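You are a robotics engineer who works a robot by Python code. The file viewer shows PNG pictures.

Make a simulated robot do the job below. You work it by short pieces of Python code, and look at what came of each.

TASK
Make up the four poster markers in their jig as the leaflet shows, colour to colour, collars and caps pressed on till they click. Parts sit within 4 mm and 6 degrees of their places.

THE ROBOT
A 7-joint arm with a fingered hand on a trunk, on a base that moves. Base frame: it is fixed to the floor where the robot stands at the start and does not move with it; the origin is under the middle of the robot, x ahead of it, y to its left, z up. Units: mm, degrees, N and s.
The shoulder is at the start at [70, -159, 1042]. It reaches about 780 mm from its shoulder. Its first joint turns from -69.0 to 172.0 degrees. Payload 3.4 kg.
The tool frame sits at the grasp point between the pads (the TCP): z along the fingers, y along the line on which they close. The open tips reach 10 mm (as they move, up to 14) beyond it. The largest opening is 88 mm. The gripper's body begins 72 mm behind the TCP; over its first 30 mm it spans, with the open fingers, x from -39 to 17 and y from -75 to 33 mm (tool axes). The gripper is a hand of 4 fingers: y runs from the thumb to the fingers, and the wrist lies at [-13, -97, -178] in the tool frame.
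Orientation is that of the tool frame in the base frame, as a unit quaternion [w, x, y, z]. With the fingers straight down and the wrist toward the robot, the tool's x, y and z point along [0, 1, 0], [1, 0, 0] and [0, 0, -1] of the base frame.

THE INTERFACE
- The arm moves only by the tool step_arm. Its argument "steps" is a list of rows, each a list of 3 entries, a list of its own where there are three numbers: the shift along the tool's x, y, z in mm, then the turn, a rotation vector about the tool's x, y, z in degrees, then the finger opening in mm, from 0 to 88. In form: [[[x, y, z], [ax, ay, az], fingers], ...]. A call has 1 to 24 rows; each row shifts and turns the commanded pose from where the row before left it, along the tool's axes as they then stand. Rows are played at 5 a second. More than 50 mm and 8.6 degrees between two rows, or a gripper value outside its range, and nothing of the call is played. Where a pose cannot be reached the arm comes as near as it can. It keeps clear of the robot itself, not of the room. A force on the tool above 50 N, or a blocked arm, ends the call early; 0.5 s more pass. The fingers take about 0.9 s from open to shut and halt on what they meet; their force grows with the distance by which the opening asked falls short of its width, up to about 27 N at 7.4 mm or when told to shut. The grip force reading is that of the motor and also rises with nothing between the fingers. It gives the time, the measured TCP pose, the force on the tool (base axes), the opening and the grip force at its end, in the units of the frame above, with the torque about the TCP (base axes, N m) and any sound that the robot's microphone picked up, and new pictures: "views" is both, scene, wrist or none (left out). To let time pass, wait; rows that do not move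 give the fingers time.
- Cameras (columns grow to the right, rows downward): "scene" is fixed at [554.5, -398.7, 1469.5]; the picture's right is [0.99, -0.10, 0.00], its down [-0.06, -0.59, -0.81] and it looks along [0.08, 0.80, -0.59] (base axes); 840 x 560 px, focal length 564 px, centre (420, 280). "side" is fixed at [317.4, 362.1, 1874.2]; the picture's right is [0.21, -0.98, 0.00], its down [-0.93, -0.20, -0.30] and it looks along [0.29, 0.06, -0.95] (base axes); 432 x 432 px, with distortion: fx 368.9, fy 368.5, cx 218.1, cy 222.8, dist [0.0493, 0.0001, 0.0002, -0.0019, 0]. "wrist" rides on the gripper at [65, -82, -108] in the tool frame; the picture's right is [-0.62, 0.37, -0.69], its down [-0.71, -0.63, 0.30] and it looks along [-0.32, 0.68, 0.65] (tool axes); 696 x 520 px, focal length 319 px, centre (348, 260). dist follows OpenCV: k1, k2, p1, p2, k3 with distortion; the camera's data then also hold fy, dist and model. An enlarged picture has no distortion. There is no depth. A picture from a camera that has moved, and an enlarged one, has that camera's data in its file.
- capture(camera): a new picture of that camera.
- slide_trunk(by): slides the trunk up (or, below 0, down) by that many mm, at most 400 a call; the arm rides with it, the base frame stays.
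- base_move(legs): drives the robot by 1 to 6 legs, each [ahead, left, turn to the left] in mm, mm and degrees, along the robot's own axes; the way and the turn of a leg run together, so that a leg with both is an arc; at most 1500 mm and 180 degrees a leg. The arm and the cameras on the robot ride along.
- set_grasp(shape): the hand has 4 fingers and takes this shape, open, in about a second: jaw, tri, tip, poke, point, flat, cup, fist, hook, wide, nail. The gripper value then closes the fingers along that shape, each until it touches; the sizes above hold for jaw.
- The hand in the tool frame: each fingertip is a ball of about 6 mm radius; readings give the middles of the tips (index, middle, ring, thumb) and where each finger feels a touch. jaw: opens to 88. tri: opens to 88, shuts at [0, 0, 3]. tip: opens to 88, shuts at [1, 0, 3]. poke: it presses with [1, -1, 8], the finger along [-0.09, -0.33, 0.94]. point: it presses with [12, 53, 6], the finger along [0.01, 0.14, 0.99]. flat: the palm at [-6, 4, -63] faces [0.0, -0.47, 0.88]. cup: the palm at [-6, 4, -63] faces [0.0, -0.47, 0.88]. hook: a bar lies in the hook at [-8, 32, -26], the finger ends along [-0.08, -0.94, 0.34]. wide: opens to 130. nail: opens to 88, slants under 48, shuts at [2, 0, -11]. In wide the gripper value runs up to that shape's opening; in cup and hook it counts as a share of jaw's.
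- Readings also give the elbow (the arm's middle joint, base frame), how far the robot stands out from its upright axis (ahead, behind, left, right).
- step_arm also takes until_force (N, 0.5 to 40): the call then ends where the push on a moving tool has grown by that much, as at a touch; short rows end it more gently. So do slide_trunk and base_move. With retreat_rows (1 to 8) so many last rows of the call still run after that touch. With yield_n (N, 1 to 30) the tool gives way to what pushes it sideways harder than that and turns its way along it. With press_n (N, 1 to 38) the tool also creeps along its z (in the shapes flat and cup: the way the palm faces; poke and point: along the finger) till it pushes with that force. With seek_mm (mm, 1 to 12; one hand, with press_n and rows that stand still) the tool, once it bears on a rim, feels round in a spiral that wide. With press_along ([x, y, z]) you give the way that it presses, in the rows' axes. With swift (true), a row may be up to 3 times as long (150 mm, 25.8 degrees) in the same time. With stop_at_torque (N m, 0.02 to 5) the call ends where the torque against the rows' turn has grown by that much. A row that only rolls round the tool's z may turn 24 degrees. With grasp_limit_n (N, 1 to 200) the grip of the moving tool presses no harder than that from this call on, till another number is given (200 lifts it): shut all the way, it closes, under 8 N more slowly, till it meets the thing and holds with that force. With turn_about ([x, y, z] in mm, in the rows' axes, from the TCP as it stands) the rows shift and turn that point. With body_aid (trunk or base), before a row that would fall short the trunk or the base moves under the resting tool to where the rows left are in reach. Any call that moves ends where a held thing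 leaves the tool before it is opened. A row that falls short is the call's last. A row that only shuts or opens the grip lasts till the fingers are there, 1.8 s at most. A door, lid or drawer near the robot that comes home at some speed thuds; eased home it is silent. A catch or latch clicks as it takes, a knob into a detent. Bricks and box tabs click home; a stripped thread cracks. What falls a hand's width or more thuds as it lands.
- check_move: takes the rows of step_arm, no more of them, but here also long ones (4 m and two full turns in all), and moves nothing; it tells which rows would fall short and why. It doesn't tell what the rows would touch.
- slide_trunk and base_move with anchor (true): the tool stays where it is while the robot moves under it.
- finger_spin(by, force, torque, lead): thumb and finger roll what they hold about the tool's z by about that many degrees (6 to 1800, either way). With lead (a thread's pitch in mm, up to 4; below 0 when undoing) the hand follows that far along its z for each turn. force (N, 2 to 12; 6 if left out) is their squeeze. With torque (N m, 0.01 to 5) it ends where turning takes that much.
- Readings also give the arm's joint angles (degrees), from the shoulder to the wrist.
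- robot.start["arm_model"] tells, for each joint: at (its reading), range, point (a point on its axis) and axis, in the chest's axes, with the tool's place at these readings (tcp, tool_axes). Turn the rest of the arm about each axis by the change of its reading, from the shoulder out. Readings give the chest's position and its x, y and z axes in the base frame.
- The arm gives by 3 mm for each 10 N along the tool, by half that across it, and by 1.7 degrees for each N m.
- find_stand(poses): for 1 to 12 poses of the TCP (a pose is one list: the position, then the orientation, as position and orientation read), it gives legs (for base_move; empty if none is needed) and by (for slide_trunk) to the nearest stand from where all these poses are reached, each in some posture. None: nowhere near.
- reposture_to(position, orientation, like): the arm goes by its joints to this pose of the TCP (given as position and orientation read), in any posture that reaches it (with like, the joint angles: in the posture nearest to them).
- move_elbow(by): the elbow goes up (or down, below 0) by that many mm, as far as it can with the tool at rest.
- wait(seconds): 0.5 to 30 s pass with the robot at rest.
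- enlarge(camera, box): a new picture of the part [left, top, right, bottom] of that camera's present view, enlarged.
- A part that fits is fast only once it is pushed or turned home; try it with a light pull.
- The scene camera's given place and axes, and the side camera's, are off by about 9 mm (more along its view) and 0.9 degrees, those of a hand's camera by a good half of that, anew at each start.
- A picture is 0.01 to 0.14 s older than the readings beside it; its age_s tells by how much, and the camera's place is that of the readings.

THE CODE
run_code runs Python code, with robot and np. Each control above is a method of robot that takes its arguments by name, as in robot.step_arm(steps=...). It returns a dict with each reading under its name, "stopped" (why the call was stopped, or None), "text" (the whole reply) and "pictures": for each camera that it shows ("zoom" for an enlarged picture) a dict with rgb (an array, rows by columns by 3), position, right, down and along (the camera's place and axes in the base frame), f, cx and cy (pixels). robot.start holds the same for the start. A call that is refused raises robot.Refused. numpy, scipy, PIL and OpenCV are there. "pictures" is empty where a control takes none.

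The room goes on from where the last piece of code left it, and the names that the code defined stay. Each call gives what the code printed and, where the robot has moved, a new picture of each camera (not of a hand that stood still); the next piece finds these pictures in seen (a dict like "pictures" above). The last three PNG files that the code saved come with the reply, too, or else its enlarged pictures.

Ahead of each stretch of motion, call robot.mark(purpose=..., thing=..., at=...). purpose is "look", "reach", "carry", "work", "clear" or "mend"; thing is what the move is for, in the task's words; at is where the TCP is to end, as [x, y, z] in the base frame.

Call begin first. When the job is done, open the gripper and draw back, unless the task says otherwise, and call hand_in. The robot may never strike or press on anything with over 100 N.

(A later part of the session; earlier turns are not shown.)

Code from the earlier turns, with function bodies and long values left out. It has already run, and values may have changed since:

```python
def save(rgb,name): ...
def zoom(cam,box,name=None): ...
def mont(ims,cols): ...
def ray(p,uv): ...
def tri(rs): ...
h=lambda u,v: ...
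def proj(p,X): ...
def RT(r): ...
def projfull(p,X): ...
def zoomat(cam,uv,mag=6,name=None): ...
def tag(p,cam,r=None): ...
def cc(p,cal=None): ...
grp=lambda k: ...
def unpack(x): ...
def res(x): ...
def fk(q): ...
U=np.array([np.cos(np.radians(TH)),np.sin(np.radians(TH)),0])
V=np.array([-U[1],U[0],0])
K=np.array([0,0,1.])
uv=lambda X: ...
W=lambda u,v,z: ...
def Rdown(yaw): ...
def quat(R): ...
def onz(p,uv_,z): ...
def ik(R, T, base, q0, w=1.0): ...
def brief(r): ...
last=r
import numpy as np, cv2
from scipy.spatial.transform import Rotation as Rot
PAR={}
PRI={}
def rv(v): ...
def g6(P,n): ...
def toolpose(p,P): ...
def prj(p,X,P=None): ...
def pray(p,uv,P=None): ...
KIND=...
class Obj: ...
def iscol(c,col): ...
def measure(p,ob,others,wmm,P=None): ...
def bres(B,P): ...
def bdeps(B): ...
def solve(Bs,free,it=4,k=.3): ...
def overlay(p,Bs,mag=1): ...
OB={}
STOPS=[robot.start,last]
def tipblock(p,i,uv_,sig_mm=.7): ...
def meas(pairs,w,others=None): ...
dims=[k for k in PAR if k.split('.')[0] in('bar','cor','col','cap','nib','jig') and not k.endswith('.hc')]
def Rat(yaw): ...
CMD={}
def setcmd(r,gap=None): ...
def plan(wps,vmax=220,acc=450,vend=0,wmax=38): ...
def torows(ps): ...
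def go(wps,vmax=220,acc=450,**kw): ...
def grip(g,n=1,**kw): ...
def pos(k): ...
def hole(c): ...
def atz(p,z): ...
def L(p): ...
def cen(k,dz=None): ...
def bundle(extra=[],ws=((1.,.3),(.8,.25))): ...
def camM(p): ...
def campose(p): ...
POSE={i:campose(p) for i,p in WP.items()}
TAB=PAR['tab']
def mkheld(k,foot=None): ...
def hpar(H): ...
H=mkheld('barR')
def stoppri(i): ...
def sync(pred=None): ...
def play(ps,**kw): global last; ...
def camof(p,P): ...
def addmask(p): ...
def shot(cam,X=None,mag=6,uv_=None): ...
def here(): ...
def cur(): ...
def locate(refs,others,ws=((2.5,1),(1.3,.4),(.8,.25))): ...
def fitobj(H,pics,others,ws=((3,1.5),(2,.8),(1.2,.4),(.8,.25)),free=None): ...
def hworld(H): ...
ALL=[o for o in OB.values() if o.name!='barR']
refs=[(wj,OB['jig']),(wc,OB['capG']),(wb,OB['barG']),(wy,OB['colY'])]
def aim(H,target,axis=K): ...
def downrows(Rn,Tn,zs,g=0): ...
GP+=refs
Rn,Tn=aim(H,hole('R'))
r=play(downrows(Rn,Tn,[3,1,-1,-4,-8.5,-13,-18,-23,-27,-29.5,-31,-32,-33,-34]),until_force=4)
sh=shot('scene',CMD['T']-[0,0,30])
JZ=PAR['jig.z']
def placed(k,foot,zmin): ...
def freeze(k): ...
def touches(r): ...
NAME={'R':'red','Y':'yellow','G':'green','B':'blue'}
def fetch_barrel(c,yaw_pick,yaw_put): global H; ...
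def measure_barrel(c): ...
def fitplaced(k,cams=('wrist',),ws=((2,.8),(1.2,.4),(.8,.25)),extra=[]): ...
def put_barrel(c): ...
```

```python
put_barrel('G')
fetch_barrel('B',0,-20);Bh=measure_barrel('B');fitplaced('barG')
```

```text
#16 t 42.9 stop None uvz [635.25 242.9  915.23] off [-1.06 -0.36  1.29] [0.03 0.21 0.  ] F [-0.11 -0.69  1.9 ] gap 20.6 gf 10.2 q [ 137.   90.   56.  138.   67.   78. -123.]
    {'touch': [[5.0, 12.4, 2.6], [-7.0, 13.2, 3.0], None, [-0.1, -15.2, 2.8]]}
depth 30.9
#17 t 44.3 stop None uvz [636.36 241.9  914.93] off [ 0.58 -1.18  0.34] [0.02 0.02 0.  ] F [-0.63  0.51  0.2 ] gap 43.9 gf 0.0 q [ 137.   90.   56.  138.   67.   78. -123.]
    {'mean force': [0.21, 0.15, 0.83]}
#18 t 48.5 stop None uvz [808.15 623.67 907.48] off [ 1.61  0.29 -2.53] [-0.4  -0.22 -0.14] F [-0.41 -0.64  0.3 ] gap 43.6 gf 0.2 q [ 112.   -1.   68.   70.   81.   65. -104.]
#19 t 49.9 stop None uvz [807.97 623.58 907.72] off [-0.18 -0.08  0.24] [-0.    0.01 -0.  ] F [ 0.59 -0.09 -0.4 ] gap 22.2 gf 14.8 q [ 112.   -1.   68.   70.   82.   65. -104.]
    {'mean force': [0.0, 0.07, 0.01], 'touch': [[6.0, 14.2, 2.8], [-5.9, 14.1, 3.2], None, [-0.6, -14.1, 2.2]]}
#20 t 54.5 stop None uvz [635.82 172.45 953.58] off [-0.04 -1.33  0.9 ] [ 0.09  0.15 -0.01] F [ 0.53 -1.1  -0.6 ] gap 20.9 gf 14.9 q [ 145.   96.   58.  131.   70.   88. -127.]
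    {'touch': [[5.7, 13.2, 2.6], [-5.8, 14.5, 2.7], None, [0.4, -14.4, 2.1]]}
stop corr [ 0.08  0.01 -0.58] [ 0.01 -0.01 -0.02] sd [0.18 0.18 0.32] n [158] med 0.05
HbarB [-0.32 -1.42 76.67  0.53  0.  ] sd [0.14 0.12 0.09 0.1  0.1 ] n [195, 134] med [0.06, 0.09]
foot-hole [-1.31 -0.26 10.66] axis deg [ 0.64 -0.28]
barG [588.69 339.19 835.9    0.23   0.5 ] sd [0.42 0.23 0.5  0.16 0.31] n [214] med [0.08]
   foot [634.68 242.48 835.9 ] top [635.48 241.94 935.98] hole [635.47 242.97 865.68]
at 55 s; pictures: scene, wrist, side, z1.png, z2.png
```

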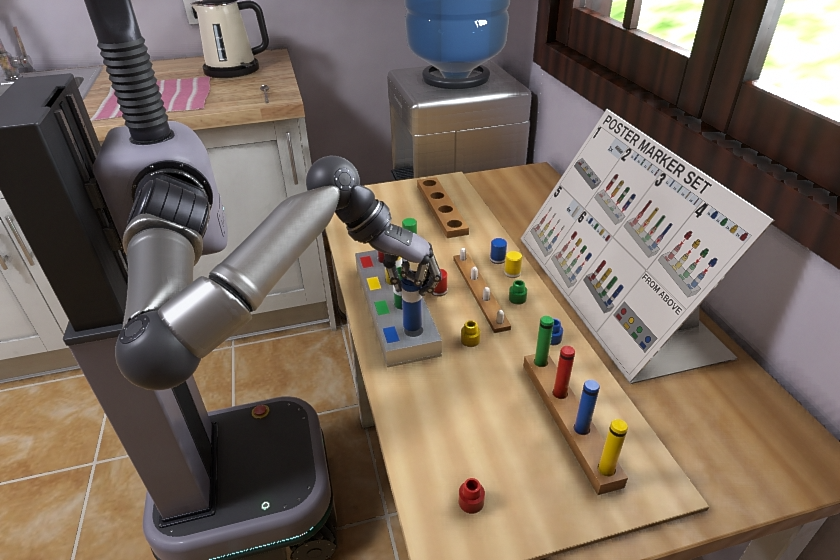

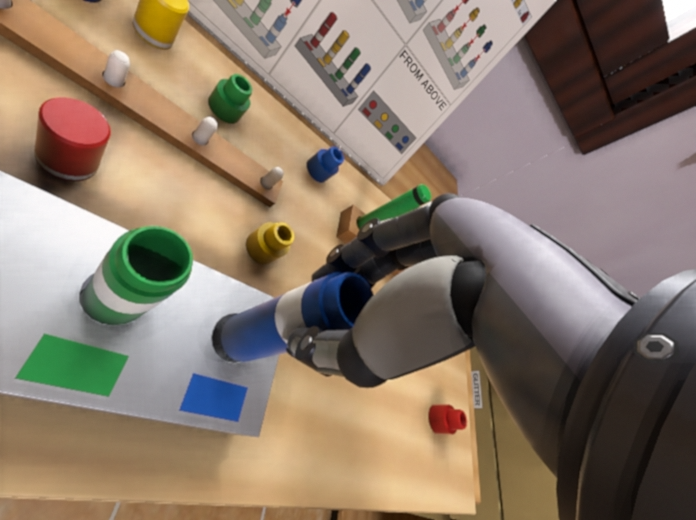

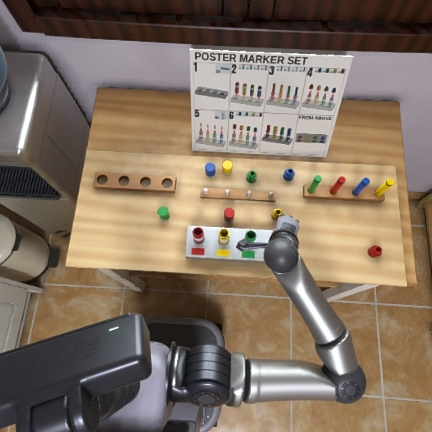

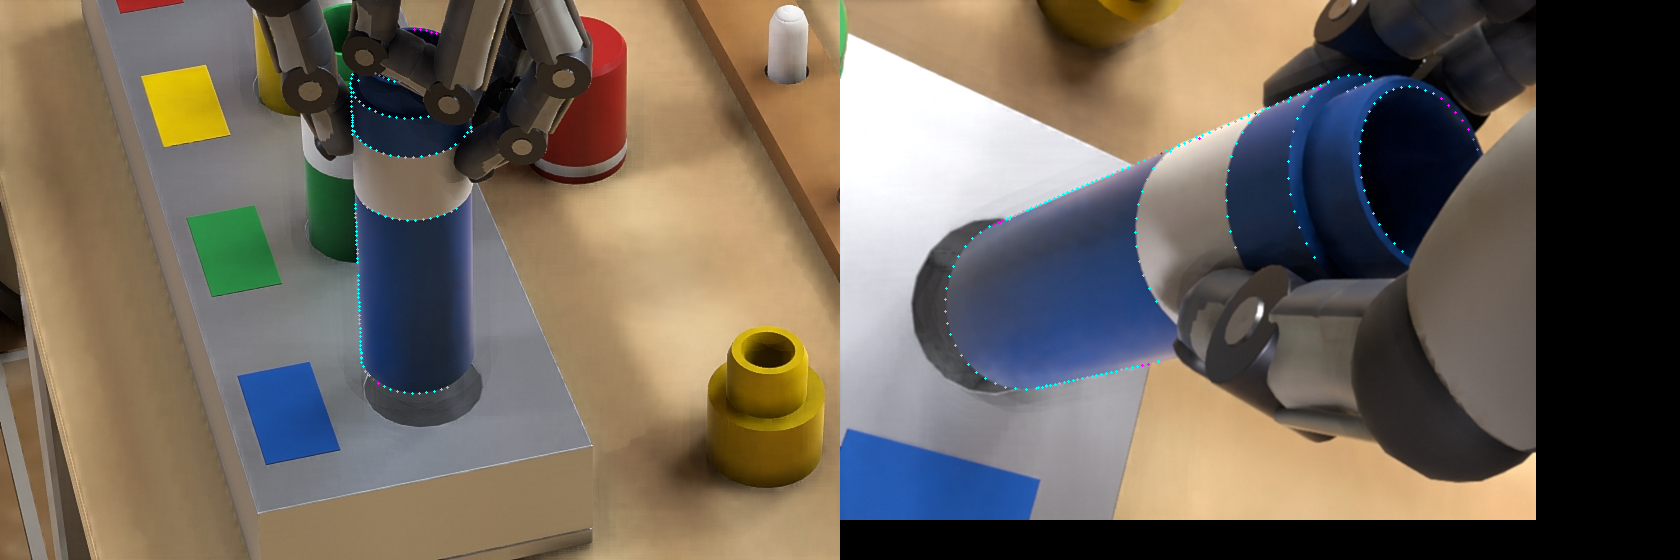

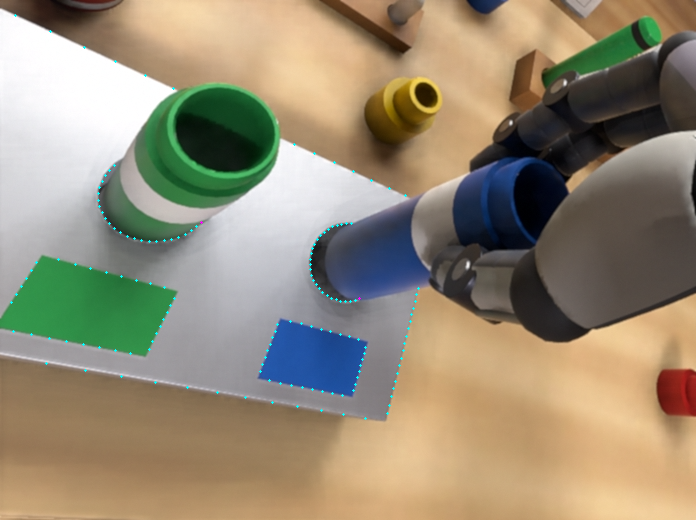

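```python
src3=r'''
def act():
    i=cur();return toolpose(dict(R=POSE[i][0],T=POSE[i][1],stop=i),PAR)
def here(): return act()
def sync():
    p=robot.capture(camera='wrist')['pictures']['wrist'];i=cur();Rc,Tc=campose(p);Rr,Tr=RT(STOPS[i])
    POSE[i]=(Rot.from_matrix([Rc,Rr]).mean().as_matrix(),(Tc+Tr)/2);return POSE[i]
def blend(R,T,a,ar):
    CMD['T']=CMD['T']+a*(T-CMD['T']);CMD['R']=Rot.from_rotvec(ar*Rot.from_matrix(R@CMD['R'].T).as_rotvec()).as_matrix()@CMD['R']
def note(r):
    global last
    last=r;STOPS.append(r);stoppri(cur());return sync()
def play(ps,free=True,**kw):
    for i in range(0,len(ps),24):
        ch=ps[i:i+24];T0_=CMD['T'];r=robot.step_arm(steps=torows(ch),views='none',**kw);R,T=note(r)
        Tc,Rc,CMD['g']=ch[-1];CMD['T'],CMD['R']=Tc.copy(),Rc.copy();F=np.array(r.get('mean force',r['ft_force']))
        print('#%d'%cur(),'t',r['time'],'uvz',uv(T),'off',uv(T-Tc),np.degrees(uv(Rot.from_matrix(R@Rc.T).as_rotvec())),'F',uv(F),'gap',r['finger_gap'],'gf',r['gripper_force'],'q',np.array(r['joint angles']).round())
        ex={k:v for k,v in r.items() if k not in robot.start and not k.startswith('joints allow') and k!='mean force'}
        if ex or r['stopped']: print('   ',r['stopped'] if not any(k.startswith('stopped') for k in ex) else '',ex)
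        if r['stopped'] or 'press_n' in kw:
            CMD['T'][2]=T[2]-.3*F[2]
            if np.linalg.norm((T-Tc)[:2])>1.5 or 'seek_mm' in kw: CMD['T'][:2]=T[:2]
        elif free and np.linalg.norm(Tc-T0_)>60: blend(R,T,.35,.3)
        if r['stopped']: break
    return r
def aim(H,target,axis=K):
    """commanded pose that puts the held part's foot at target with its axis along axis"""
    R,T=act();Rp,t=hworld(H);w=np.cross(Rp[:,2],axis);Rc=Rot.from_rotvec(w).as_matrix()
    return Rc@CMD['R'],np.array(target)-Rc@(t-T)+(CMD['T']-T)
'''
open('mv2.py','w').write(src3);exec(src3)
def put_barrel(c):
    Rn,Tn=aim(H,hole(c))
    robot.mark(purpose='carry',thing=NAME[c]+' barrel',at=L(Tn-[0,0,30]))
    r=play(downrows(Rn,Tn,[7,3.5,1,-1.5,-5,-10,-15,-20,-24.5,-27.5,-29.3,-30.3,-31]),free=False,until_force=4)
    d=Tn[2]-POSE[cur()][1][2];print('depth',round(d,1));assert d>28,'not down'
    placed('bar'+c,atz(hole(c),JZ-30),JZ+3)
    robot.mark(purpose='clear',thing=NAME[c]+' barrel',at=L(atz(CMD['T'],990)))
    grip(44)
put_barrel('B');H=None
go([dict(p=atz(CMD['T'],960),r=20),dict(p=atz(CMD['T']+25*U,995),g=40)])
robot.mark(purpose='reach',thing='red ink core',at=L(CMD['T']-240*V))
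r=robot.base_move(legs=[[0,-240,0]]);print(r['text']);CMD['R'],CMD['T']=note(r);print(uv(CMD['T']))
```

```text
#21 t 57.4 uvz [635.23 173.95 912.16] off [-1.13  0.87  0.8 ] [ 0.06 -0.07  0.08] F [ 0.71 -0.01  1.6 ] gap 20.9 gf 15.1 q [ 141.  100.   53.  134.   63.   84. -125.]
    None {'touch': [[6.2, 13.2, 3.4], [-6.4, 14.6, 2.7], None, [0.5, -13.9, 2.1]]}
depth 30.2
#22 t 58.8 uvz [636.32 174.05 911.38] off [-0.04  0.97  0.03] [0.1  0.05 0.03] F [0.05 0.33 1.03] gap 43.9 gf 0.0 q [ 141.  100.   53.  134.   63.   83. -125.]
#23 t 60.4 uvz [660.33 172.94 995.53] off [-1.03 -0.14  0.53] [0.13 0.07 0.06] F [ 0.78 -0.83 -0.3 ] gap 39.5 gf 0.2 q [ 147.   87.   59.  123.   76.   88. -127.]
time: 62.5
position: [665.9, 34.7, 993.7]
orientation: [0.003, 0.771, 0.637, 0.004]
ft_force: [-0.1, -0.5, -0.7]
wrist_torque: [0.01, 0.0, 0.04]
finger_gap: 39.7
gripper_force: 0.0
shape: tri
fingertips: [[7.5, 26.5, 2.8], [-7.2, 26.4, 3.2], [-21.2, -5.7, -46.9], [0.2, -26.5, 3.4]]
joint angles: [146.6, 87.3, 58.9, 122.8, 75.5, 88.0, -127.2]
elbow: [363.0, -136.6, 1064.5]
trunk travel left (down, up): [-664.0, 176.0]
robot x, y, heading: [188.8, 282.2, 9.2]
stands out: [483.0, 256.0, 252.0, 504.0]
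chest position: [189.4, 275.8, 1041.3]
chest axes: [[0.9873, 0.1591, -0.0001], [-0.1591, 0.9873, 0.0022], [0.0005, -0.0022, 1.0]]
[661.75 -69.95 993.88]
at 62 s; pictures: scene, wrist, side
```

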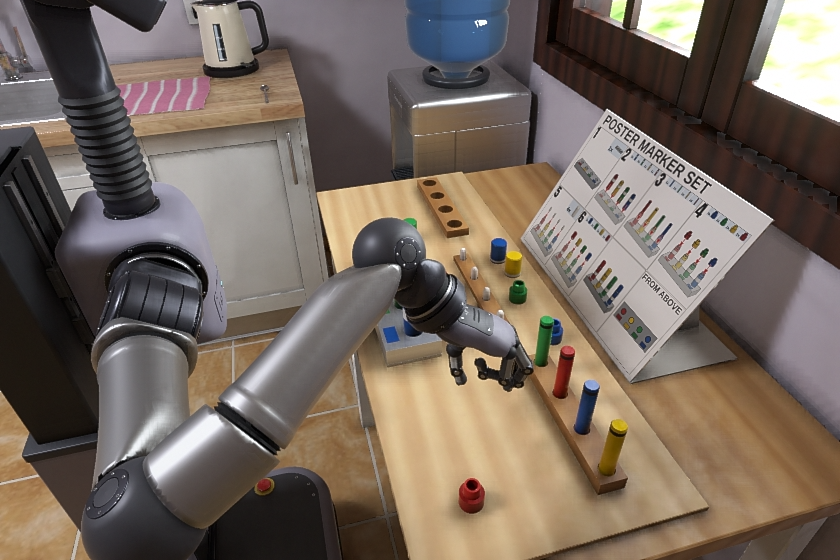

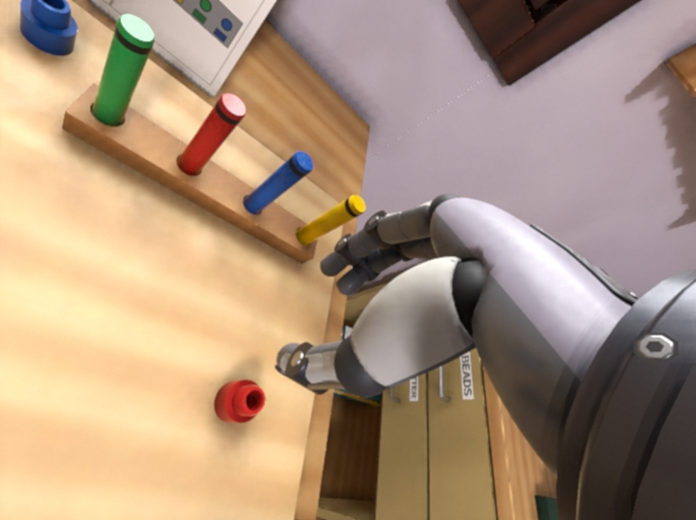

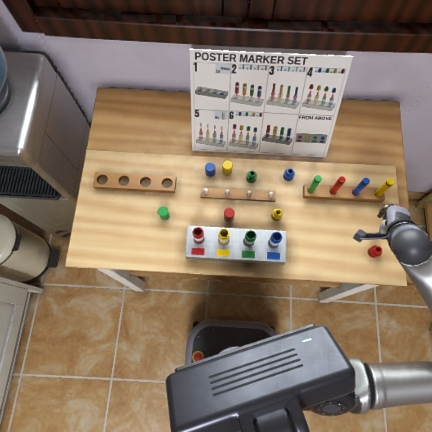

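```python
refs=[(shot('wrist',cen(k),m),OB[k]) for k,m in(('corG',3.5),('corR',4),('corB',5),('corY',5),('colR',6),('colB',5))]
Bs=locate(refs,ALL);GP+=refs
posp=[n+a for n in {o.name for p,o in GP if o.kind!='jig'} for a in('.x','.y')]
ALLs=ALL;ALL=[]   # old pictures: only self-occlusion
Bs,sd=bundle();ALL=ALLs
print({k:float(round(PAR[k],2)) for k in dims+['tab']})
for k in OB:
    if k[:3] not in('bar','jig'): print(k,uv(pos(k)),round(sd[k+'.x'],2))
TAB=PAR['tab'];JZ=PAR['jig.z']
ims=[]
for c in 'RYGB':
    k='bar'+c;PAR[k+'.z']=JZ-30;p=shot('side',cen(k));print(k,'before',uv(pos(k)+OB[k].pose(PAR)[0][:,2]*100.2))
    for a in('.tx','.ty'): PRI[k+a]=(0,.4)
    PRI[k+'.x']=(hole(c)[0],.4);PRI[k+'.y']=(hole(c)[1],.4)
    Bh=fitobj(OB[k],[p],ALL,ws=((1.5,.5),(.8,.25)),free=[k+a for a in('.x','.y','.tx','.ty')]);R,t=OB[k].pose(PAR);print('  top',uv(t+R[:,2]*100.2),'hole',uv(hole(c)));ims.append(overlay(p,Bh))
save(mont(ims,4),'z1.png');save(mont([overlay(p,Bs) for p,o in refs],3),'z2.png')
```

```text
stop corr [-0.02  0.17  0.04] [0.03 0.06 0.03] sd [0.11 0.09 0.1 ] n [208, 210, 210, 208, 199, 139] med 0.09
med 0.08427243481042851
scene [ 1.55 -1.76 -5.37 -0.61 -0.74  1.08] [0.87 0.44 0.93 0.02 0.05 0.04]
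side [-0.84  1.64  3.51  0.2  -0.26 -0.11] [0.72 0.73 0.89 0.04 0.03 0.05]
wrist [ 7.13  3.77 -2.84 -0.18  0.29  0.26] [0.27 0.27 0.3  0.05 0.04 0.05]
stop0 [ 0.26 -0.04  0.07 -0.09 -0.04 -0.02] [0.39 0.41 0.36 0.04 0.05 0.04]
stop1 [ 0.09 -0.29  0.31  0.06  0.01  0.02] [0.46 0.43 0.36 0.04 0.05 0.04]
stop10 [ 0.2  -0.17 -0.13 -0.02 -0.07  0.03] [0.26 0.27 0.29 0.05 0.05 0.04]
stop15 [-0.41  0.28 -0.52  0.04 -0.02 -0.02] [0.28 0.29 0.31 0.07 0.07 0.04]
stop2 [ 0.19 -0.13 -0.25  0.05  0.01 -0.02] [0.36 0.35 0.29 0.04 0.06 0.04]
stop20 [ 0.2  -0.08 -0.49  0.   -0.01 -0.02] [0.34 0.33 0.39 0.09 0.1  0.08]
stop24 [0.08 0.07 0.23 0.02 0.06 0.03] [0.46 0.44 0.3  0.04 0.06 0.04]
stop4 [-0.14  0.12  0.41 -0.01  0.03  0.02] [0.37 0.35 0.3  0.06 0.08 0.05]
stop5 [-0.48  0.25  0.36 -0.03 -0.04 -0.06] [0.27 0.27 0.29 0.04 0.06 0.04]
{'bar.r': 14.96, 'bar.rn': 12.94, 'bar.ri': 11.04, 'bar.h': 100.03, 'bar.zs': 92.01, 'bar.b0': 59.63, 'bar.b1': 79.88, 'cor.r': 9.65, 'cor.rt': 8.5, 'cor.h': 107.81, 'cor.b0': 97.84, 'cor.b1': 103.51, 'col.r': 15.83, 'col.rn': 10.83, 'col.rt': 9.75, 'col.ri': 7.16, 'col.h': 35.86, 'col.zs': 20.76, 'cap.r': 15.29, 'cap.rb': 15.52, 'cap.rt': 13.98, 'cap.h': 41.88, 'cap.b0': 2.74, 'cap.b1': 7.02, 'nib.r': 5.99, 'nib.rt': 4.28, 'nib.h': 32.22, 'jig.x': 583.99, 'jig.y': 374.23, 'jig.z': 865.8, 'jig.a': 9.14, 'jig.p': 69.93, 'jig.r': 15.51, 'jig.p0': -46.92, 'jig.p1': -27.05, 'jig.pw': 17.9, 'jig.x0': -52.97, 'jig.x1': 36.85, 'jig.w': 139.55, 'tab': 830.24}
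capB [856.68 366.02 830.24] 0.37
capG [708.66 492.03 830.24] 0.36
capR [716.04 301.78 830.24] 0.32
capY [866.45 314.97 830.24] 0.37
colB [859.01 126.72 830.24] 0.41
colG [845.53 240.13 830.24] 0.36
colR [ 634.59 -115.93  830.24] 0.52
colY [728.52 160.82 830.24] 0.35
corB [807.75 -66.59 830.24] 0.5
corG [807.62  63.3  830.24] 0.42
corR [807.69  -1.65 830.24] 0.46
corY [ 807.91 -131.43  830.24] 0.55
n1 [787.11 375.24 830.24] 0.36
n2 [787.25 310.54 830.24] 0.35
n3 [787.37 245.52 830.24] 0.35
n4 [787.49 180.64 830.24] 0.37
barR before [636.32 382.43 936.  ]
barR [567.57 477.49 835.8    0.11   0.38] sd [0.3  0.29 0.19 0.19] n [175] med [0.06]
  top [636.16 382.08 936.  ] hole [635.36 382.73 865.8 ]
barY before [635.7  312.78 936.  ]
barY [578.54 408.66 835.8    0.     0.32] sd [0.32 0.29 0.19 0.2 ] n [165] med [0.08]
  top [636.13 312.59 936.  ] hole [635.48 312.79 865.8 ]
barG before [635.48 241.94 935.99]
barG [589.43 339.3  835.8    0.38   0.07] sd [0.33 0.3  0.19 0.2 ] n [147] med [0.09]
  top [635.44 241.8  936.  ] hole [635.6  242.86 865.8 ]
barB before [635.58 173.03 936.  ]
barB [600.46 271.02 835.8   -0.23  -0.05] sd [0.32 0.29 0.19 0.2 ] n [167] med [0.11]
  top [635.56 173.73 936.  ] hole [635.71 172.93 865.8 ]
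at 62 s; pictures: z1.png
```

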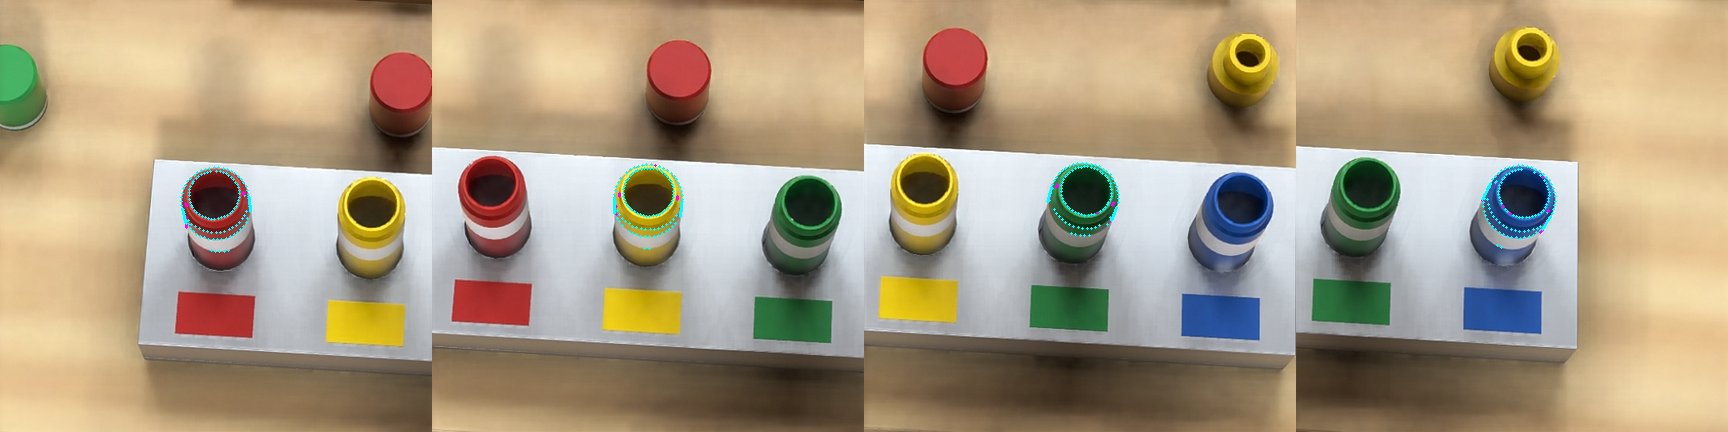

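```python
def top(k):
    R,t=OB[k].pose(PAR);return t+R[:,2]*PAR[OB[k].kind+'.h']
def axis(k): return OB[k].pose(PAR)[0][:,2]
def checked(wps,**kw):
    ps=plan(wps,**kw)
    for i in range(0,1):
        ck=robot.check_move(steps=torows(ps[:24]))['text'];assert 'every row is in reach' in ck,ck
    r=play(ps);assert not r['stopped'],r['stopped'];return r
def fetch_core(c,yaw_pick,yaw_put,pre=[]):
    global H
    k='cor'+c;g=top(k)-[0,0,4]+Rat(yaw_pick)@[.3,0,0]
    robot.mark(purpose='reach',thing=NAME[c]+' ink core',at=L(g))
    checked(pre+[dict(p=atz(g,985),r=25,R=Rat(yaw_pick),g=38),dict(p=atz(g,955)),dict(p=g,g=33,v=80)])
    r=grip(0,grasp_limit_n=12);assert sum(touches(r))==3,'touch'
    z=POSE[cur()][1][2]-TAB
    H=mkheld(k,foot=[-.3,0,z]);freeze(k)
    T=CMD['T'];tg=top('bar'+c)+[0,0,z+7]
    robot.mark(purpose='carry',thing=NAME[c]+' ink core',at=L(atz(tg,944)))
    checked([dict(p=T+[0,0,26],v=70),dict(p=atz(T,z+960),r=50),dict(p=atz(tg,z+962),r=16,R=Rat(yaw_put)),dict(p=tg)])
def search(H,pics,others,grid):
    """coarse start for a held part: the grip point stays, the foot is tried over a grid"""
    best=None;n=H.name;z=PAR[n+'.z']
    for dx in grid:
        for dy in grid:
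            PAR[n+'.x'],PAR[n+'.y']=dx,dy;PAR[n+'.tx']=-np.degrees(dy/z);PAR[n+'.ty']=np.degrees(dx/z)
            Bs=meas([(p,H) for p in pics],1.2,others);s=sum((b['w']*np.exp(-(bres(b,PAR)/.6)**2)).sum() for b in Bs)
            if best is None or s>best[0]: best=(s,[PAR[a] for a in hpar(H)])
    for a,v in zip(hpar(H),best[1]): PAR[a]=v
def measure_core(c):
    b='bar'+c
    wj=shot('wrist',hole(c),mag=2);wh=shot('wrist',uv_=(270,335),mag=3.5);sh=shot('scene',top(b)+[0,0,45])
    refs=[(wj,OB['jig'])]+[(shot('wrist',cen(k),5),OB[k]) for k in('capG','capB','capR','colY')]
    Bs=locate(refs,ALL+[H]);GP.extend(refs)
    search(H,[wh,sh],ALL,np.arange(-4.5,4.6,1.5));Bh=fitobj(H,[wh,sh],ALL,ws=((2,.8),(1.2,.4),(.8,.25)))
    wb=shot('wrist',top(b)-[0,0,20],5);Bb=fitobj(OB[b],[wb,sh],ALL+[H],ws=((1.5,.5),(.8,.25)),free=[b+a for a in('.x','.y','.tx','.ty')])
    R,t=hworld(H);print('mouth',uv(top(b)),'foot-mouth',uv(t-top(b)),'axis deg',np.degrees(uv(R[:,2]))[:2])
    save(mont([overlay(sh,Bh+Bb),overlay(wh,Bh)],2),'z1.png');save(overlay(wb,Bb),'z2.png')
KIND['cor']['circ'].append(('cor.r','cor.zc'));PAR['cor.zc']=1.5
CMD['R'],CMD['T']=act()
fetch_core('R',-20,-8);measure_core('R')
```

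```text
#25 t 65.2 uvz [807.85  -0.47 933.52] off [ 0.05  0.9  -0.53] [ 0.08 -0.16 -0.03] F [-0.45  0.98  0.6 ] gap 32.8 gf 0.0 q [ 127.   54.   54.   97.   77.   64. -115.]
#26 t 66.6 uvz [807.76  -0.32 933.68] off [-0.05  0.73 -0.19] [ 0.05 -0.1  -0.02] F [ 0.03 -0.2   0.1 ] gap 12.1 gf 8.4 q [ 127.   54.   54.   97.   77.   64. -115.]
    None {'touch': [[6.5, 8.0, 2.2], [-6.2, 8.7, 2.8], None, [0.8, -8.8, 1.8]]}
#27 t 70.9 uvz [ 634.94  382.2  1046.37] off [-1.22  0.12  0.11] [ 0.    0.15 -0.  ] F [-0.42  0.57  0.  ] gap 11.8 gf 12.7 q [141.   4.  78.  97. 103.  82. -83.]
    None {'touch': [[5.2, 8.6, 2.7], [-5.9, 7.8, 3.5], None, [0.0, -8.5, 2.5]]}
stop corr [-0.55  0.7  -0.47] [ 0.01 -0.01  0.01] sd [0.13 0.18 0.14] n [273, 172, 173] med 0.06
HcorR [  1.58  -1.98 102.53   0.91   1.05] sd [0.15 0.1  0.08 0.09 0.11] n [202, 229] med [0.11, 0.07]
barR [567.63 477.58 835.8    0.08   0.29] sd [0.24 0.22 0.15 0.16] n [203, 135] med [0.1, 0.15]
mouth [636.1  382.24 935.83] foot-mouth [-3.71  2.53  7.56] axis deg [ 0.9  -1.18]
at 71 s; pictures: scene, wrist, side, z1.png, z2.png
```

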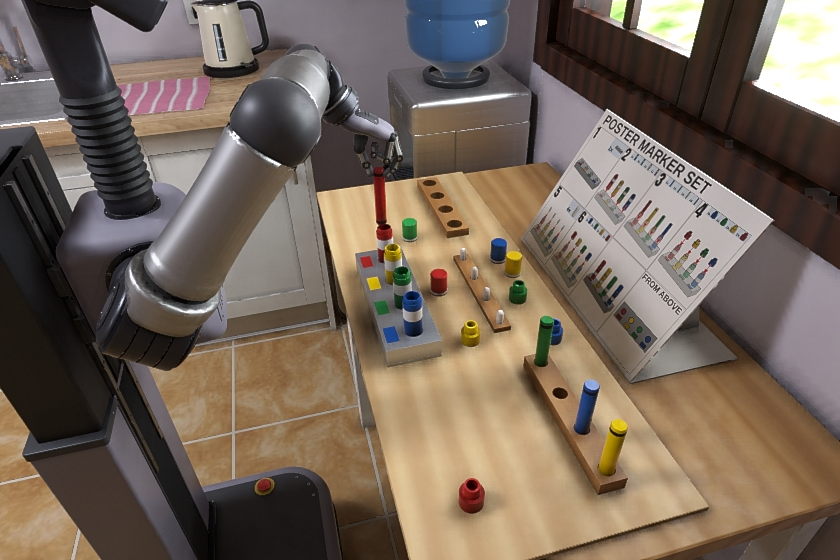

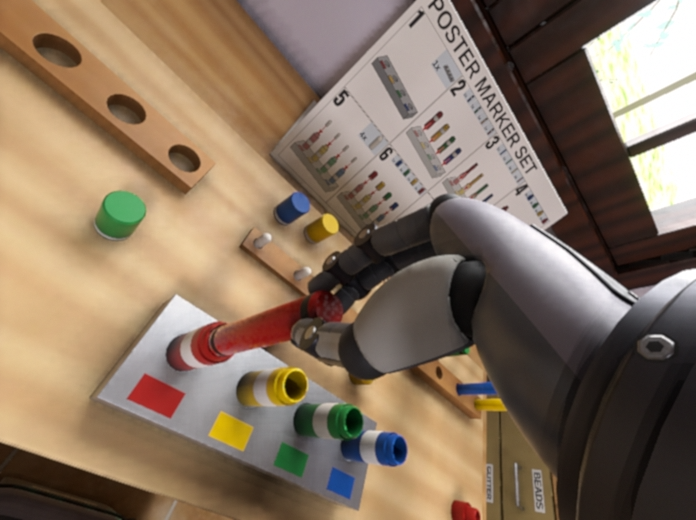

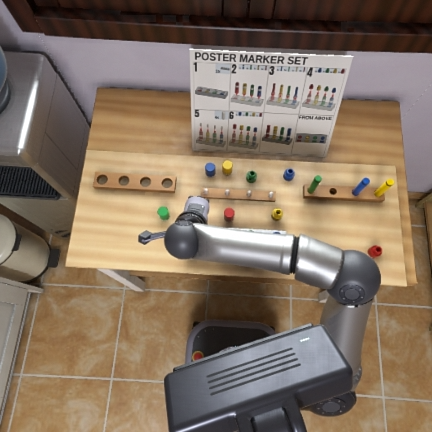

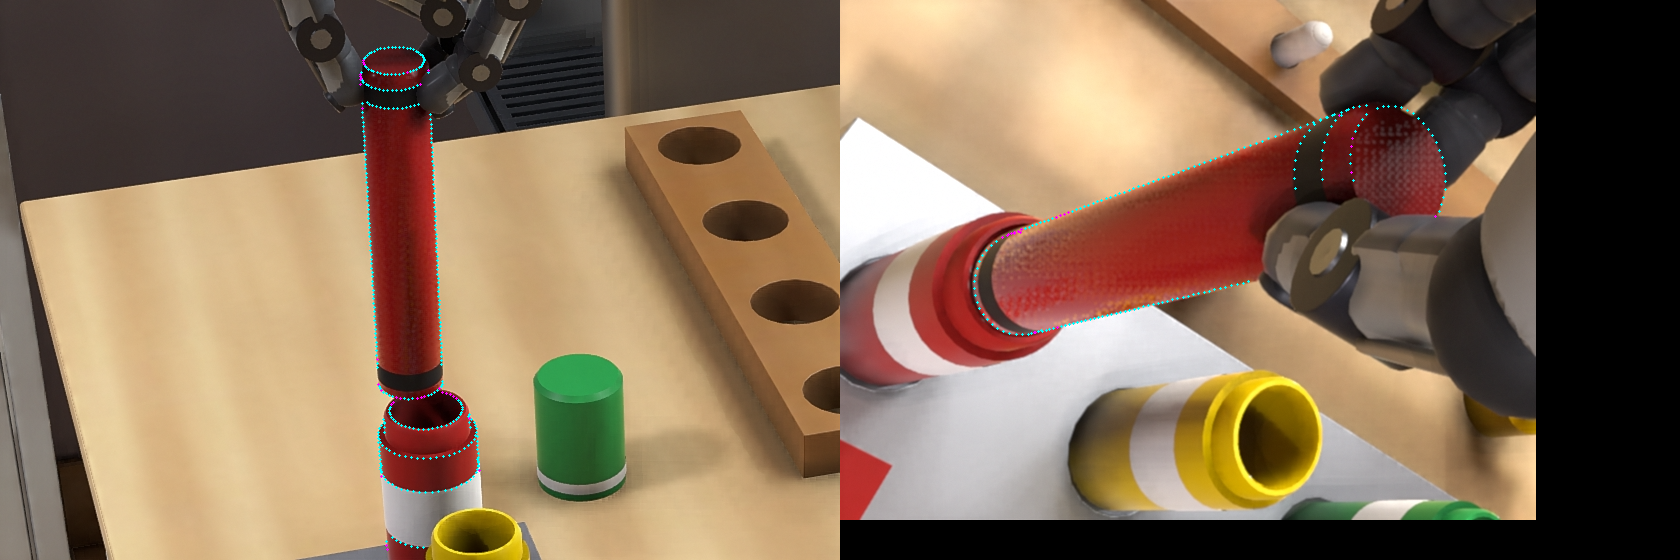

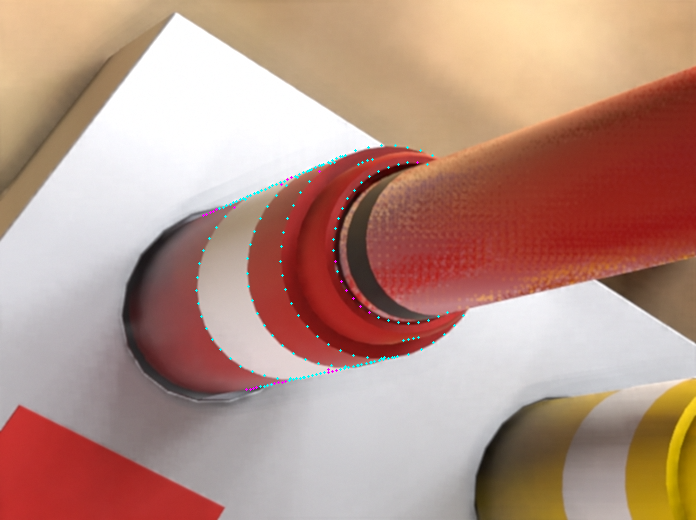

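```python
def put_core_rows(c,zs):
    b='bar'+c;Rn,Tn=aim(H,top(b),axis(b));a=axis(b)
    return [(Tn+a*z,Rn,0) for z in zs],Tn
ps,Tn=put_core_rows('R',[5.5,3,0,-4,-9,-18,-28,-38,-48,-58,-68,-78,-85,-89,-91,-92.5,-93.5,-94.5])
robot.mark(purpose='carry',thing='red ink core',at=L(ps[-1][0]))
r=play(ps,free=False,until_force=3)
sh=shot('scene',top('barR'));wh=shot('wrist',uv_=(300,325),mag=4)
save(mont([sh['rgb'],wh['rgb']],2),'z1.png')
```

```text
#28 t 76.5 uvz [637.27 380.8  944.66] off [-0.61 -0.88  0.39] [-0.18 -0.13 -0.04] F [0.28 0.46 1.9 ] gap 12.3 gf 12.0 q [135.  -0.  70. 106.  93.  74. -70.]
    None {'touch': [[5.2, 7.0, 3.0], [-5.6, 8.1, 3.9], None, [-0.1, -8.5, 2.2]]}
at 76 s; pictures: scene, wrist, side, z1.png
```

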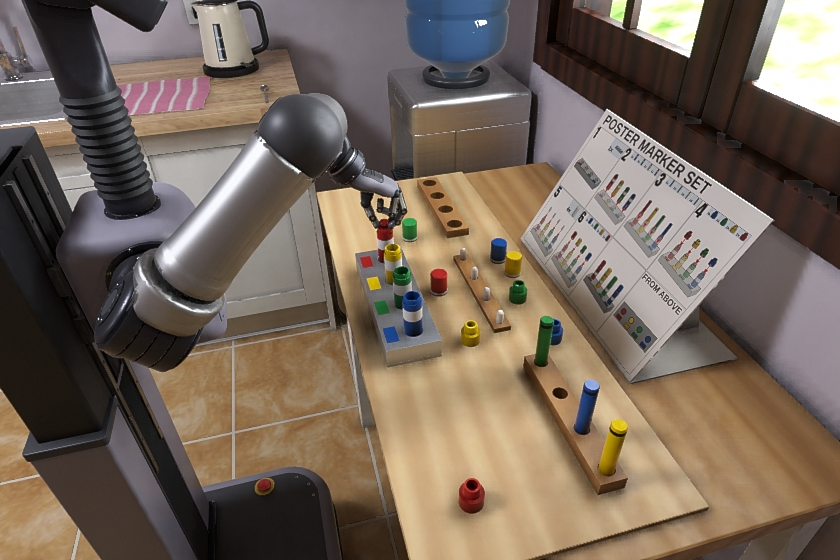

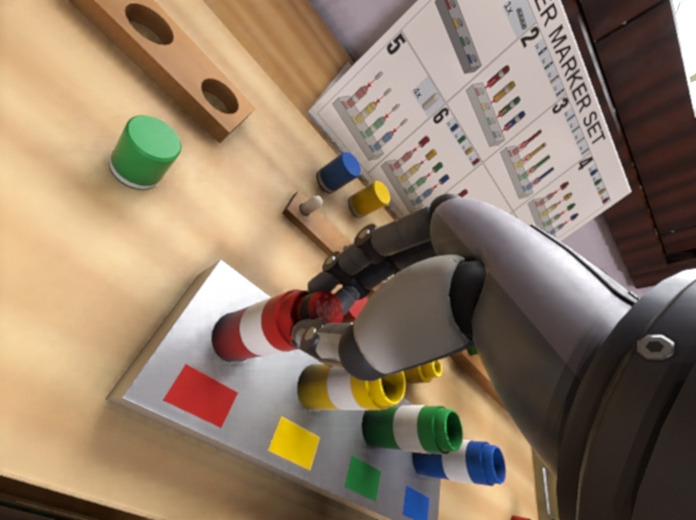

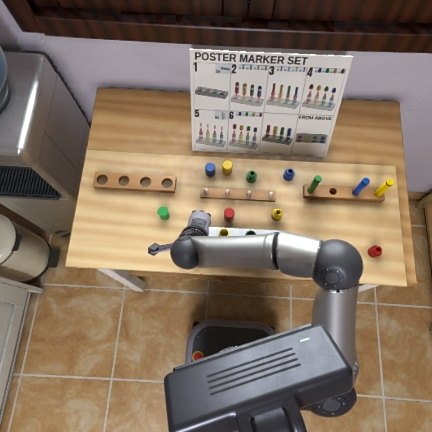

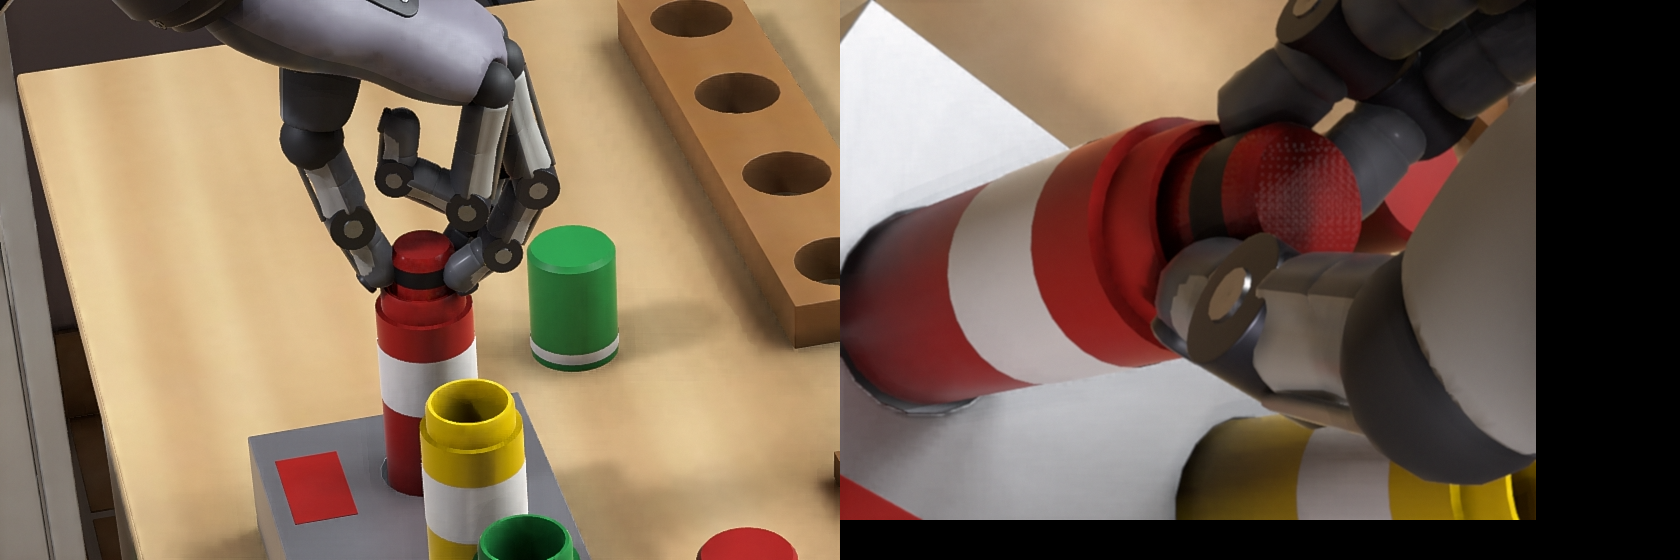

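```python
def release_core(c):
    b='bar'+c;placed('cor'+c,atz(top(b),JZ-30+4),JZ+71)
    robot.mark(purpose='clear',thing=NAME[c]+' ink core',at=L(atz(CMD['T'],985)))
    play([(CMD['T']+[0,0,.8],CMD['R'],30)],free=False)
    return [dict(p=atz(CMD['T'],990),r=25,g=38)]
pre=release_core('R')
sh0=shot('scene',top('barR'))
fetch_core('Y',-32,-8,pre);measure_core('Y')
wb=shot('wrist',top('barR'),4)
Bb=fitobj(OB['corR'],[wb,sh0],ALL+[H],ws=((3,1),(1.5,.5),(.8,.25)),free=['corR.x','corR.y','corR.z']);print(uv(top('corR')))
save(mont([overlay(sh0,Bb),overlay(wb,Bb)],2),'z2.png')
```

```text
#29 t 78.0 uvz [638.3  381.28 944.07] off [ 0.42 -0.4  -1.  ] [-0.22  0.   -0.1 ] F [ 0.47  0.43 -0.8 ] gap 31.5 gf 0.1 q [135.  -0.  70. 106.  93.  74. -70.]
#30 t 82.5 uvz [ 807.93 -131.44  935.78] off [-0.14 -0.27  1.72] [-0.05  0.08 -0.21] F [-0.07  0.82  0.  ] gap 34.6 gf 0.0 q [ 133.   59.   43.   85.   80.   61. -122.]
#31 t 84.1 uvz [ 808.01 -131.4   935.78] off [-0.01 -0.13  1.12] [-0.04  0.05 -0.14] F [ 0.2  -0.04  0.12] gap 13.6 gf 7.7 q [ 133.   59.   43.   85.   80.   61. -122.]
    None {'touch': [[3.8, 8.2, 3.3], [-7.0, 9.5, 3.9], None, [-1.1, -9.3, 2.7]]}
#32 t 88.1 uvz [ 635.62  313.86 1048.67] off [-0.51  1.26  0.31] [ 0.11 -0.02 -0.01] F [-0.49 -0.53 -0.8 ] gap 13.6 gf 12.3 q [147.  16.  72. 109. 105.  77. -86.]
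    None {'touch': [[3.8, 6.9, 2.4], [-7.3, 9.5, 3.4], None, [-0.8, -9.2, 1.6]]}
stop corr [ 0.22 -0.1   0.09] [-0.02 -0.   -0.  ] sd [0.12 0.16 0.11] n [320, 172, 172, 167] med 0.07
HcorY [  0.92  -1.07 104.28   0.63   2.04] sd [0.14 0.1  0.08 0.08 0.1 ] n [194, 225] med [0.09, 0.1]
barY [578.71 408.86 835.8    0.04   0.15] sd [0.23 0.21 0.14 0.15] n [202, 125] med [0.1, 0.14]
mouth [636.01 312.75 935.83] foot-mouth [-1.06  2.24  8.65] axis deg [ 0.31 -2.2 ]
corR [569.04 477.75 840.09   0.     0.  ] sd [0.08 0.09 0.15] n [112, 65] med [0.13, 0.09]
[637.04 382.41 947.91]
at 88 s; pictures: scene, wrist, side, z1.png, z2.png
```

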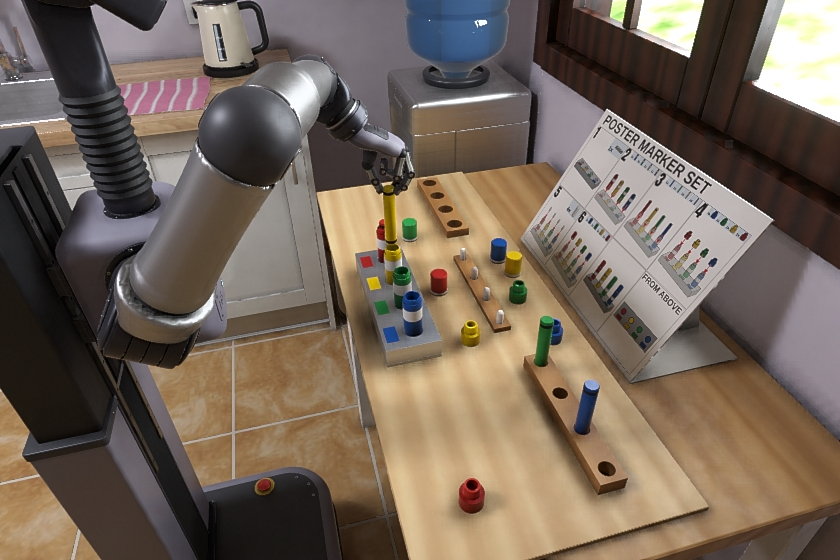

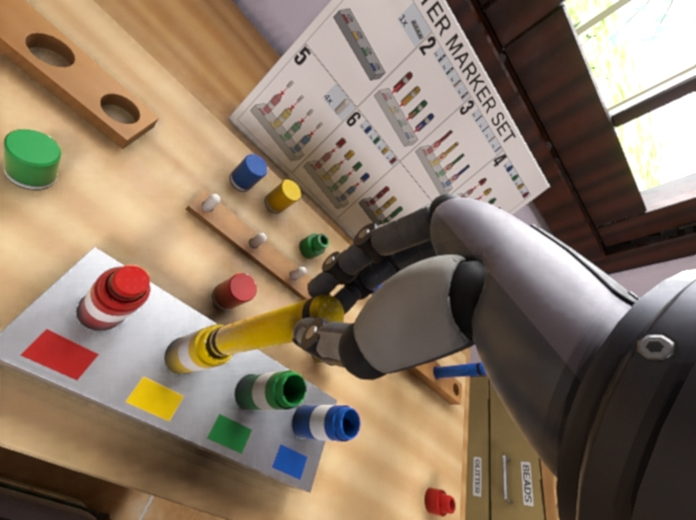

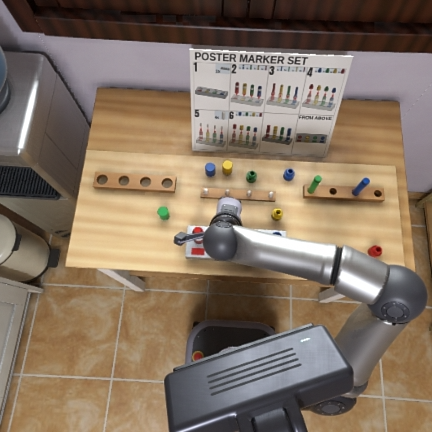

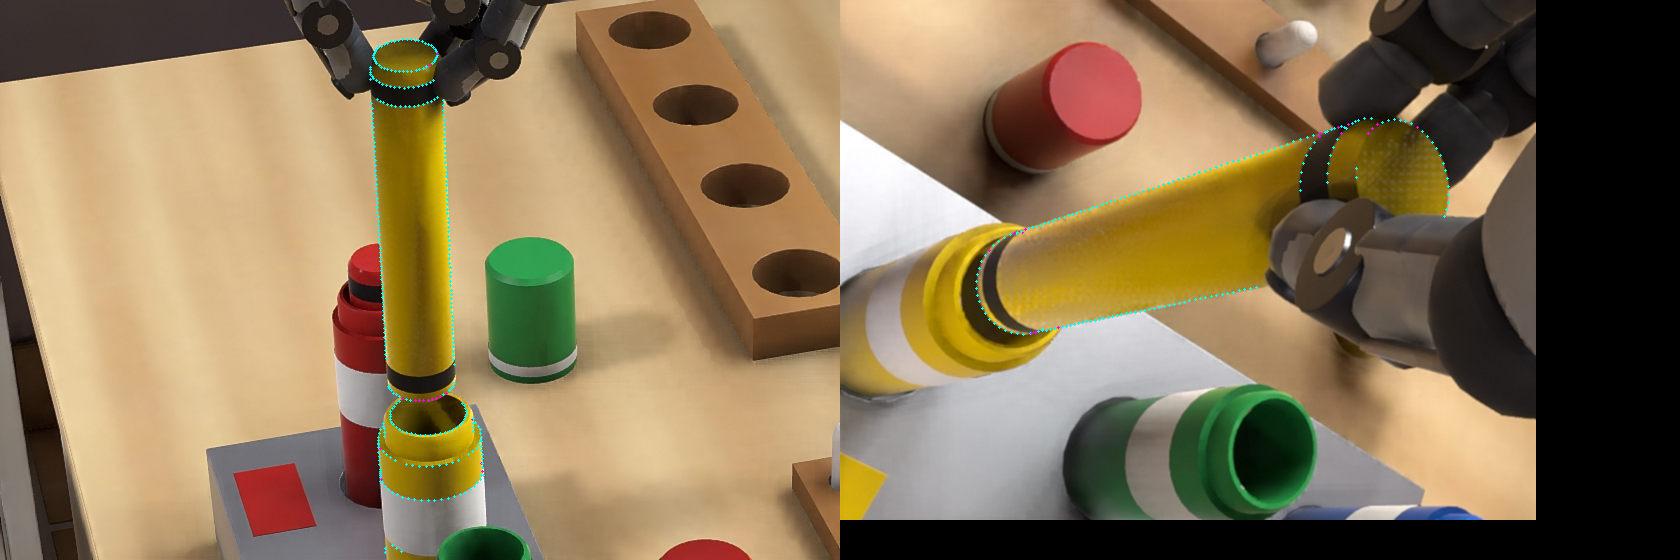

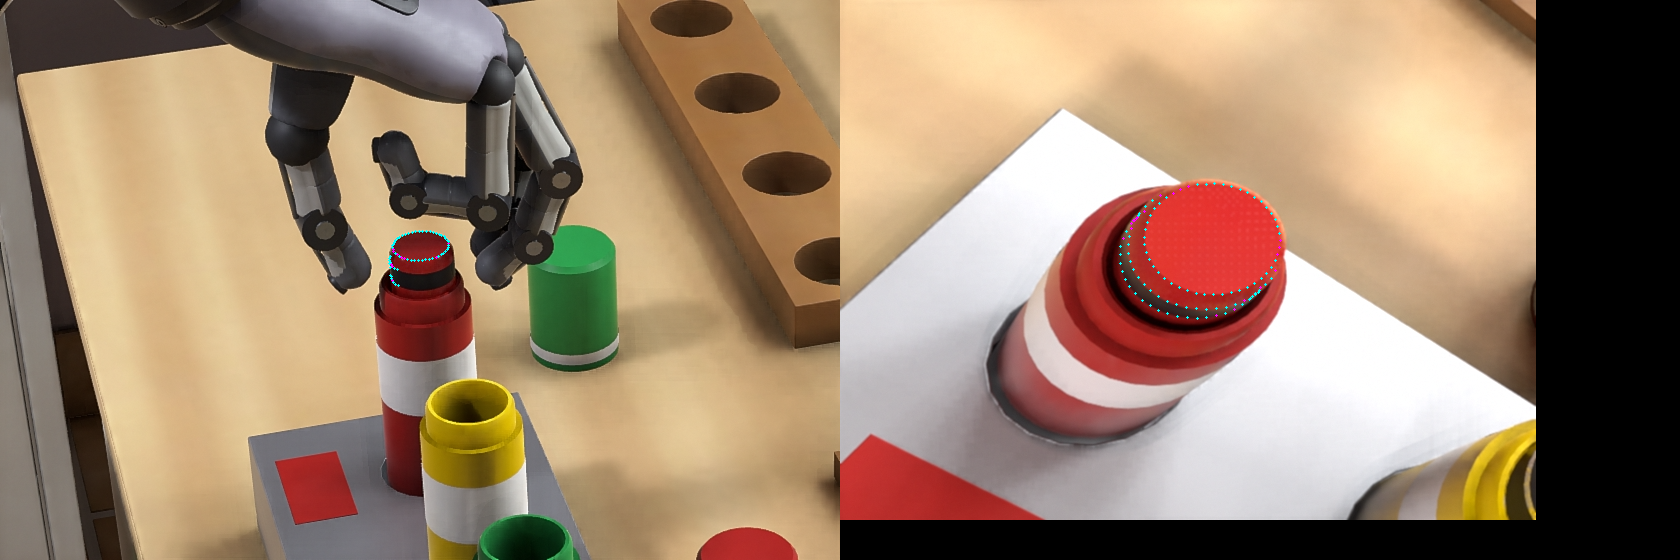

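```python
def put_core(c):
    d=min(95.7,PAR[H.name+'.z']-9.3)
    ps,Tn=put_core_rows(c,[5.5,3,-1,-8,-20,-35,-50,-65,-78,-d+8,-d+3,-d+.8,-d])
    robot.mark(purpose='carry',thing=NAME[c]+' ink core',at=L(ps[-1][0]))
    r=play(ps,free=False);assert not r['stopped'] and r['ft_force'][2]<4 and sum(touches(r))==3
    return release_core(c)
pre=put_core('Y')
fetch_core('G',-14,-8,pre);measure_core('G')
```

```text
#33 t 91.7 uvz [636.19 313.96 944.63] off [-0.27 -0.83 -0.18] [-0.11 -0.22  0.03] F [-0.4   0.67  0.8 ] gap 14.7 gf 12.0 q [141.  10.  64. 118.  93.  69. -71.]
    None {'touch': [[4.5, 7.9, 4.5], [-7.0, 9.8, 3.1], None, [-1.5, -9.8, 1.4]]}
#34 t 93.1 uvz [636.45 314.14 944.89] off [-0.01 -0.65 -0.73] [-0.12 -0.21  0.02] F [0.  0.  0.8] gap 30.6 gf 0.1 q [141.  10.  64. 118.  93.  69. -71.]
#35 t 96.0 uvz [808.53  63.27 933.42] off [ 0.83 -0.32 -0.64] [-0.11 -0.2   0.13] F [-0.51 -0.02  0.3 ] gap 32.9 gf 0.1 q [ 132.   43.   46.   99.   82.   57. -111.]
#36 t 97.4 uvz [808.64  63.32 933.46] off [ 0.65 -0.16 -0.37] [-0.07 -0.14  0.09] F [ 0.05  0.05 -0.03] gap 13.0 gf 11.8 q [ 132.   43.   46.   99.   82.   57. -111.]
    None {'touch': [[5.0, 6.9, 3.7], [-5.7, 8.1, 2.7], None, [-0.3, -9.9, 1.5]]}
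#37 t 100.4 uvz [ 635.27  242.31 1044.88] off [-0.16  0.51 -1.16] [-0.07 -0.21 -0.  ] F [-0.3   0.05 -0.1 ] gap 11.4 gf 12.3 q [153.  29.  64. 120. 104.  73. -91.]
    None {'touch': [[4.6, 7.4, 4.3], [-4.8, 8.1, 2.9], None, [0.4, -10.8, 2.2]]}
stop corr [-0.23 -0.69  0.32] [-0.03 -0.   -0.01] sd [0.18 0.22 0.18] n [242, 174, 172, 22] med 0.08
HcorG [ -1.83  -3.91 102.27   1.51  -0.8 ] sd [0.14 0.12 0.09 0.1  0.1 ] n [198, 163] med [0.09, 0.17]
barG [589.34 339.12 835.8    0.17   0.11] sd [0.25 0.22 0.15 0.16] n [195, 103] med [0.09, 0.15]
mouth [635.44 241.99 935.83] foot-mouth [-4.16 -1.82  7.09] axis deg [1.4  0.68]
at 100 s; pictures: scene, wrist, side, z1.png, z2.png
```

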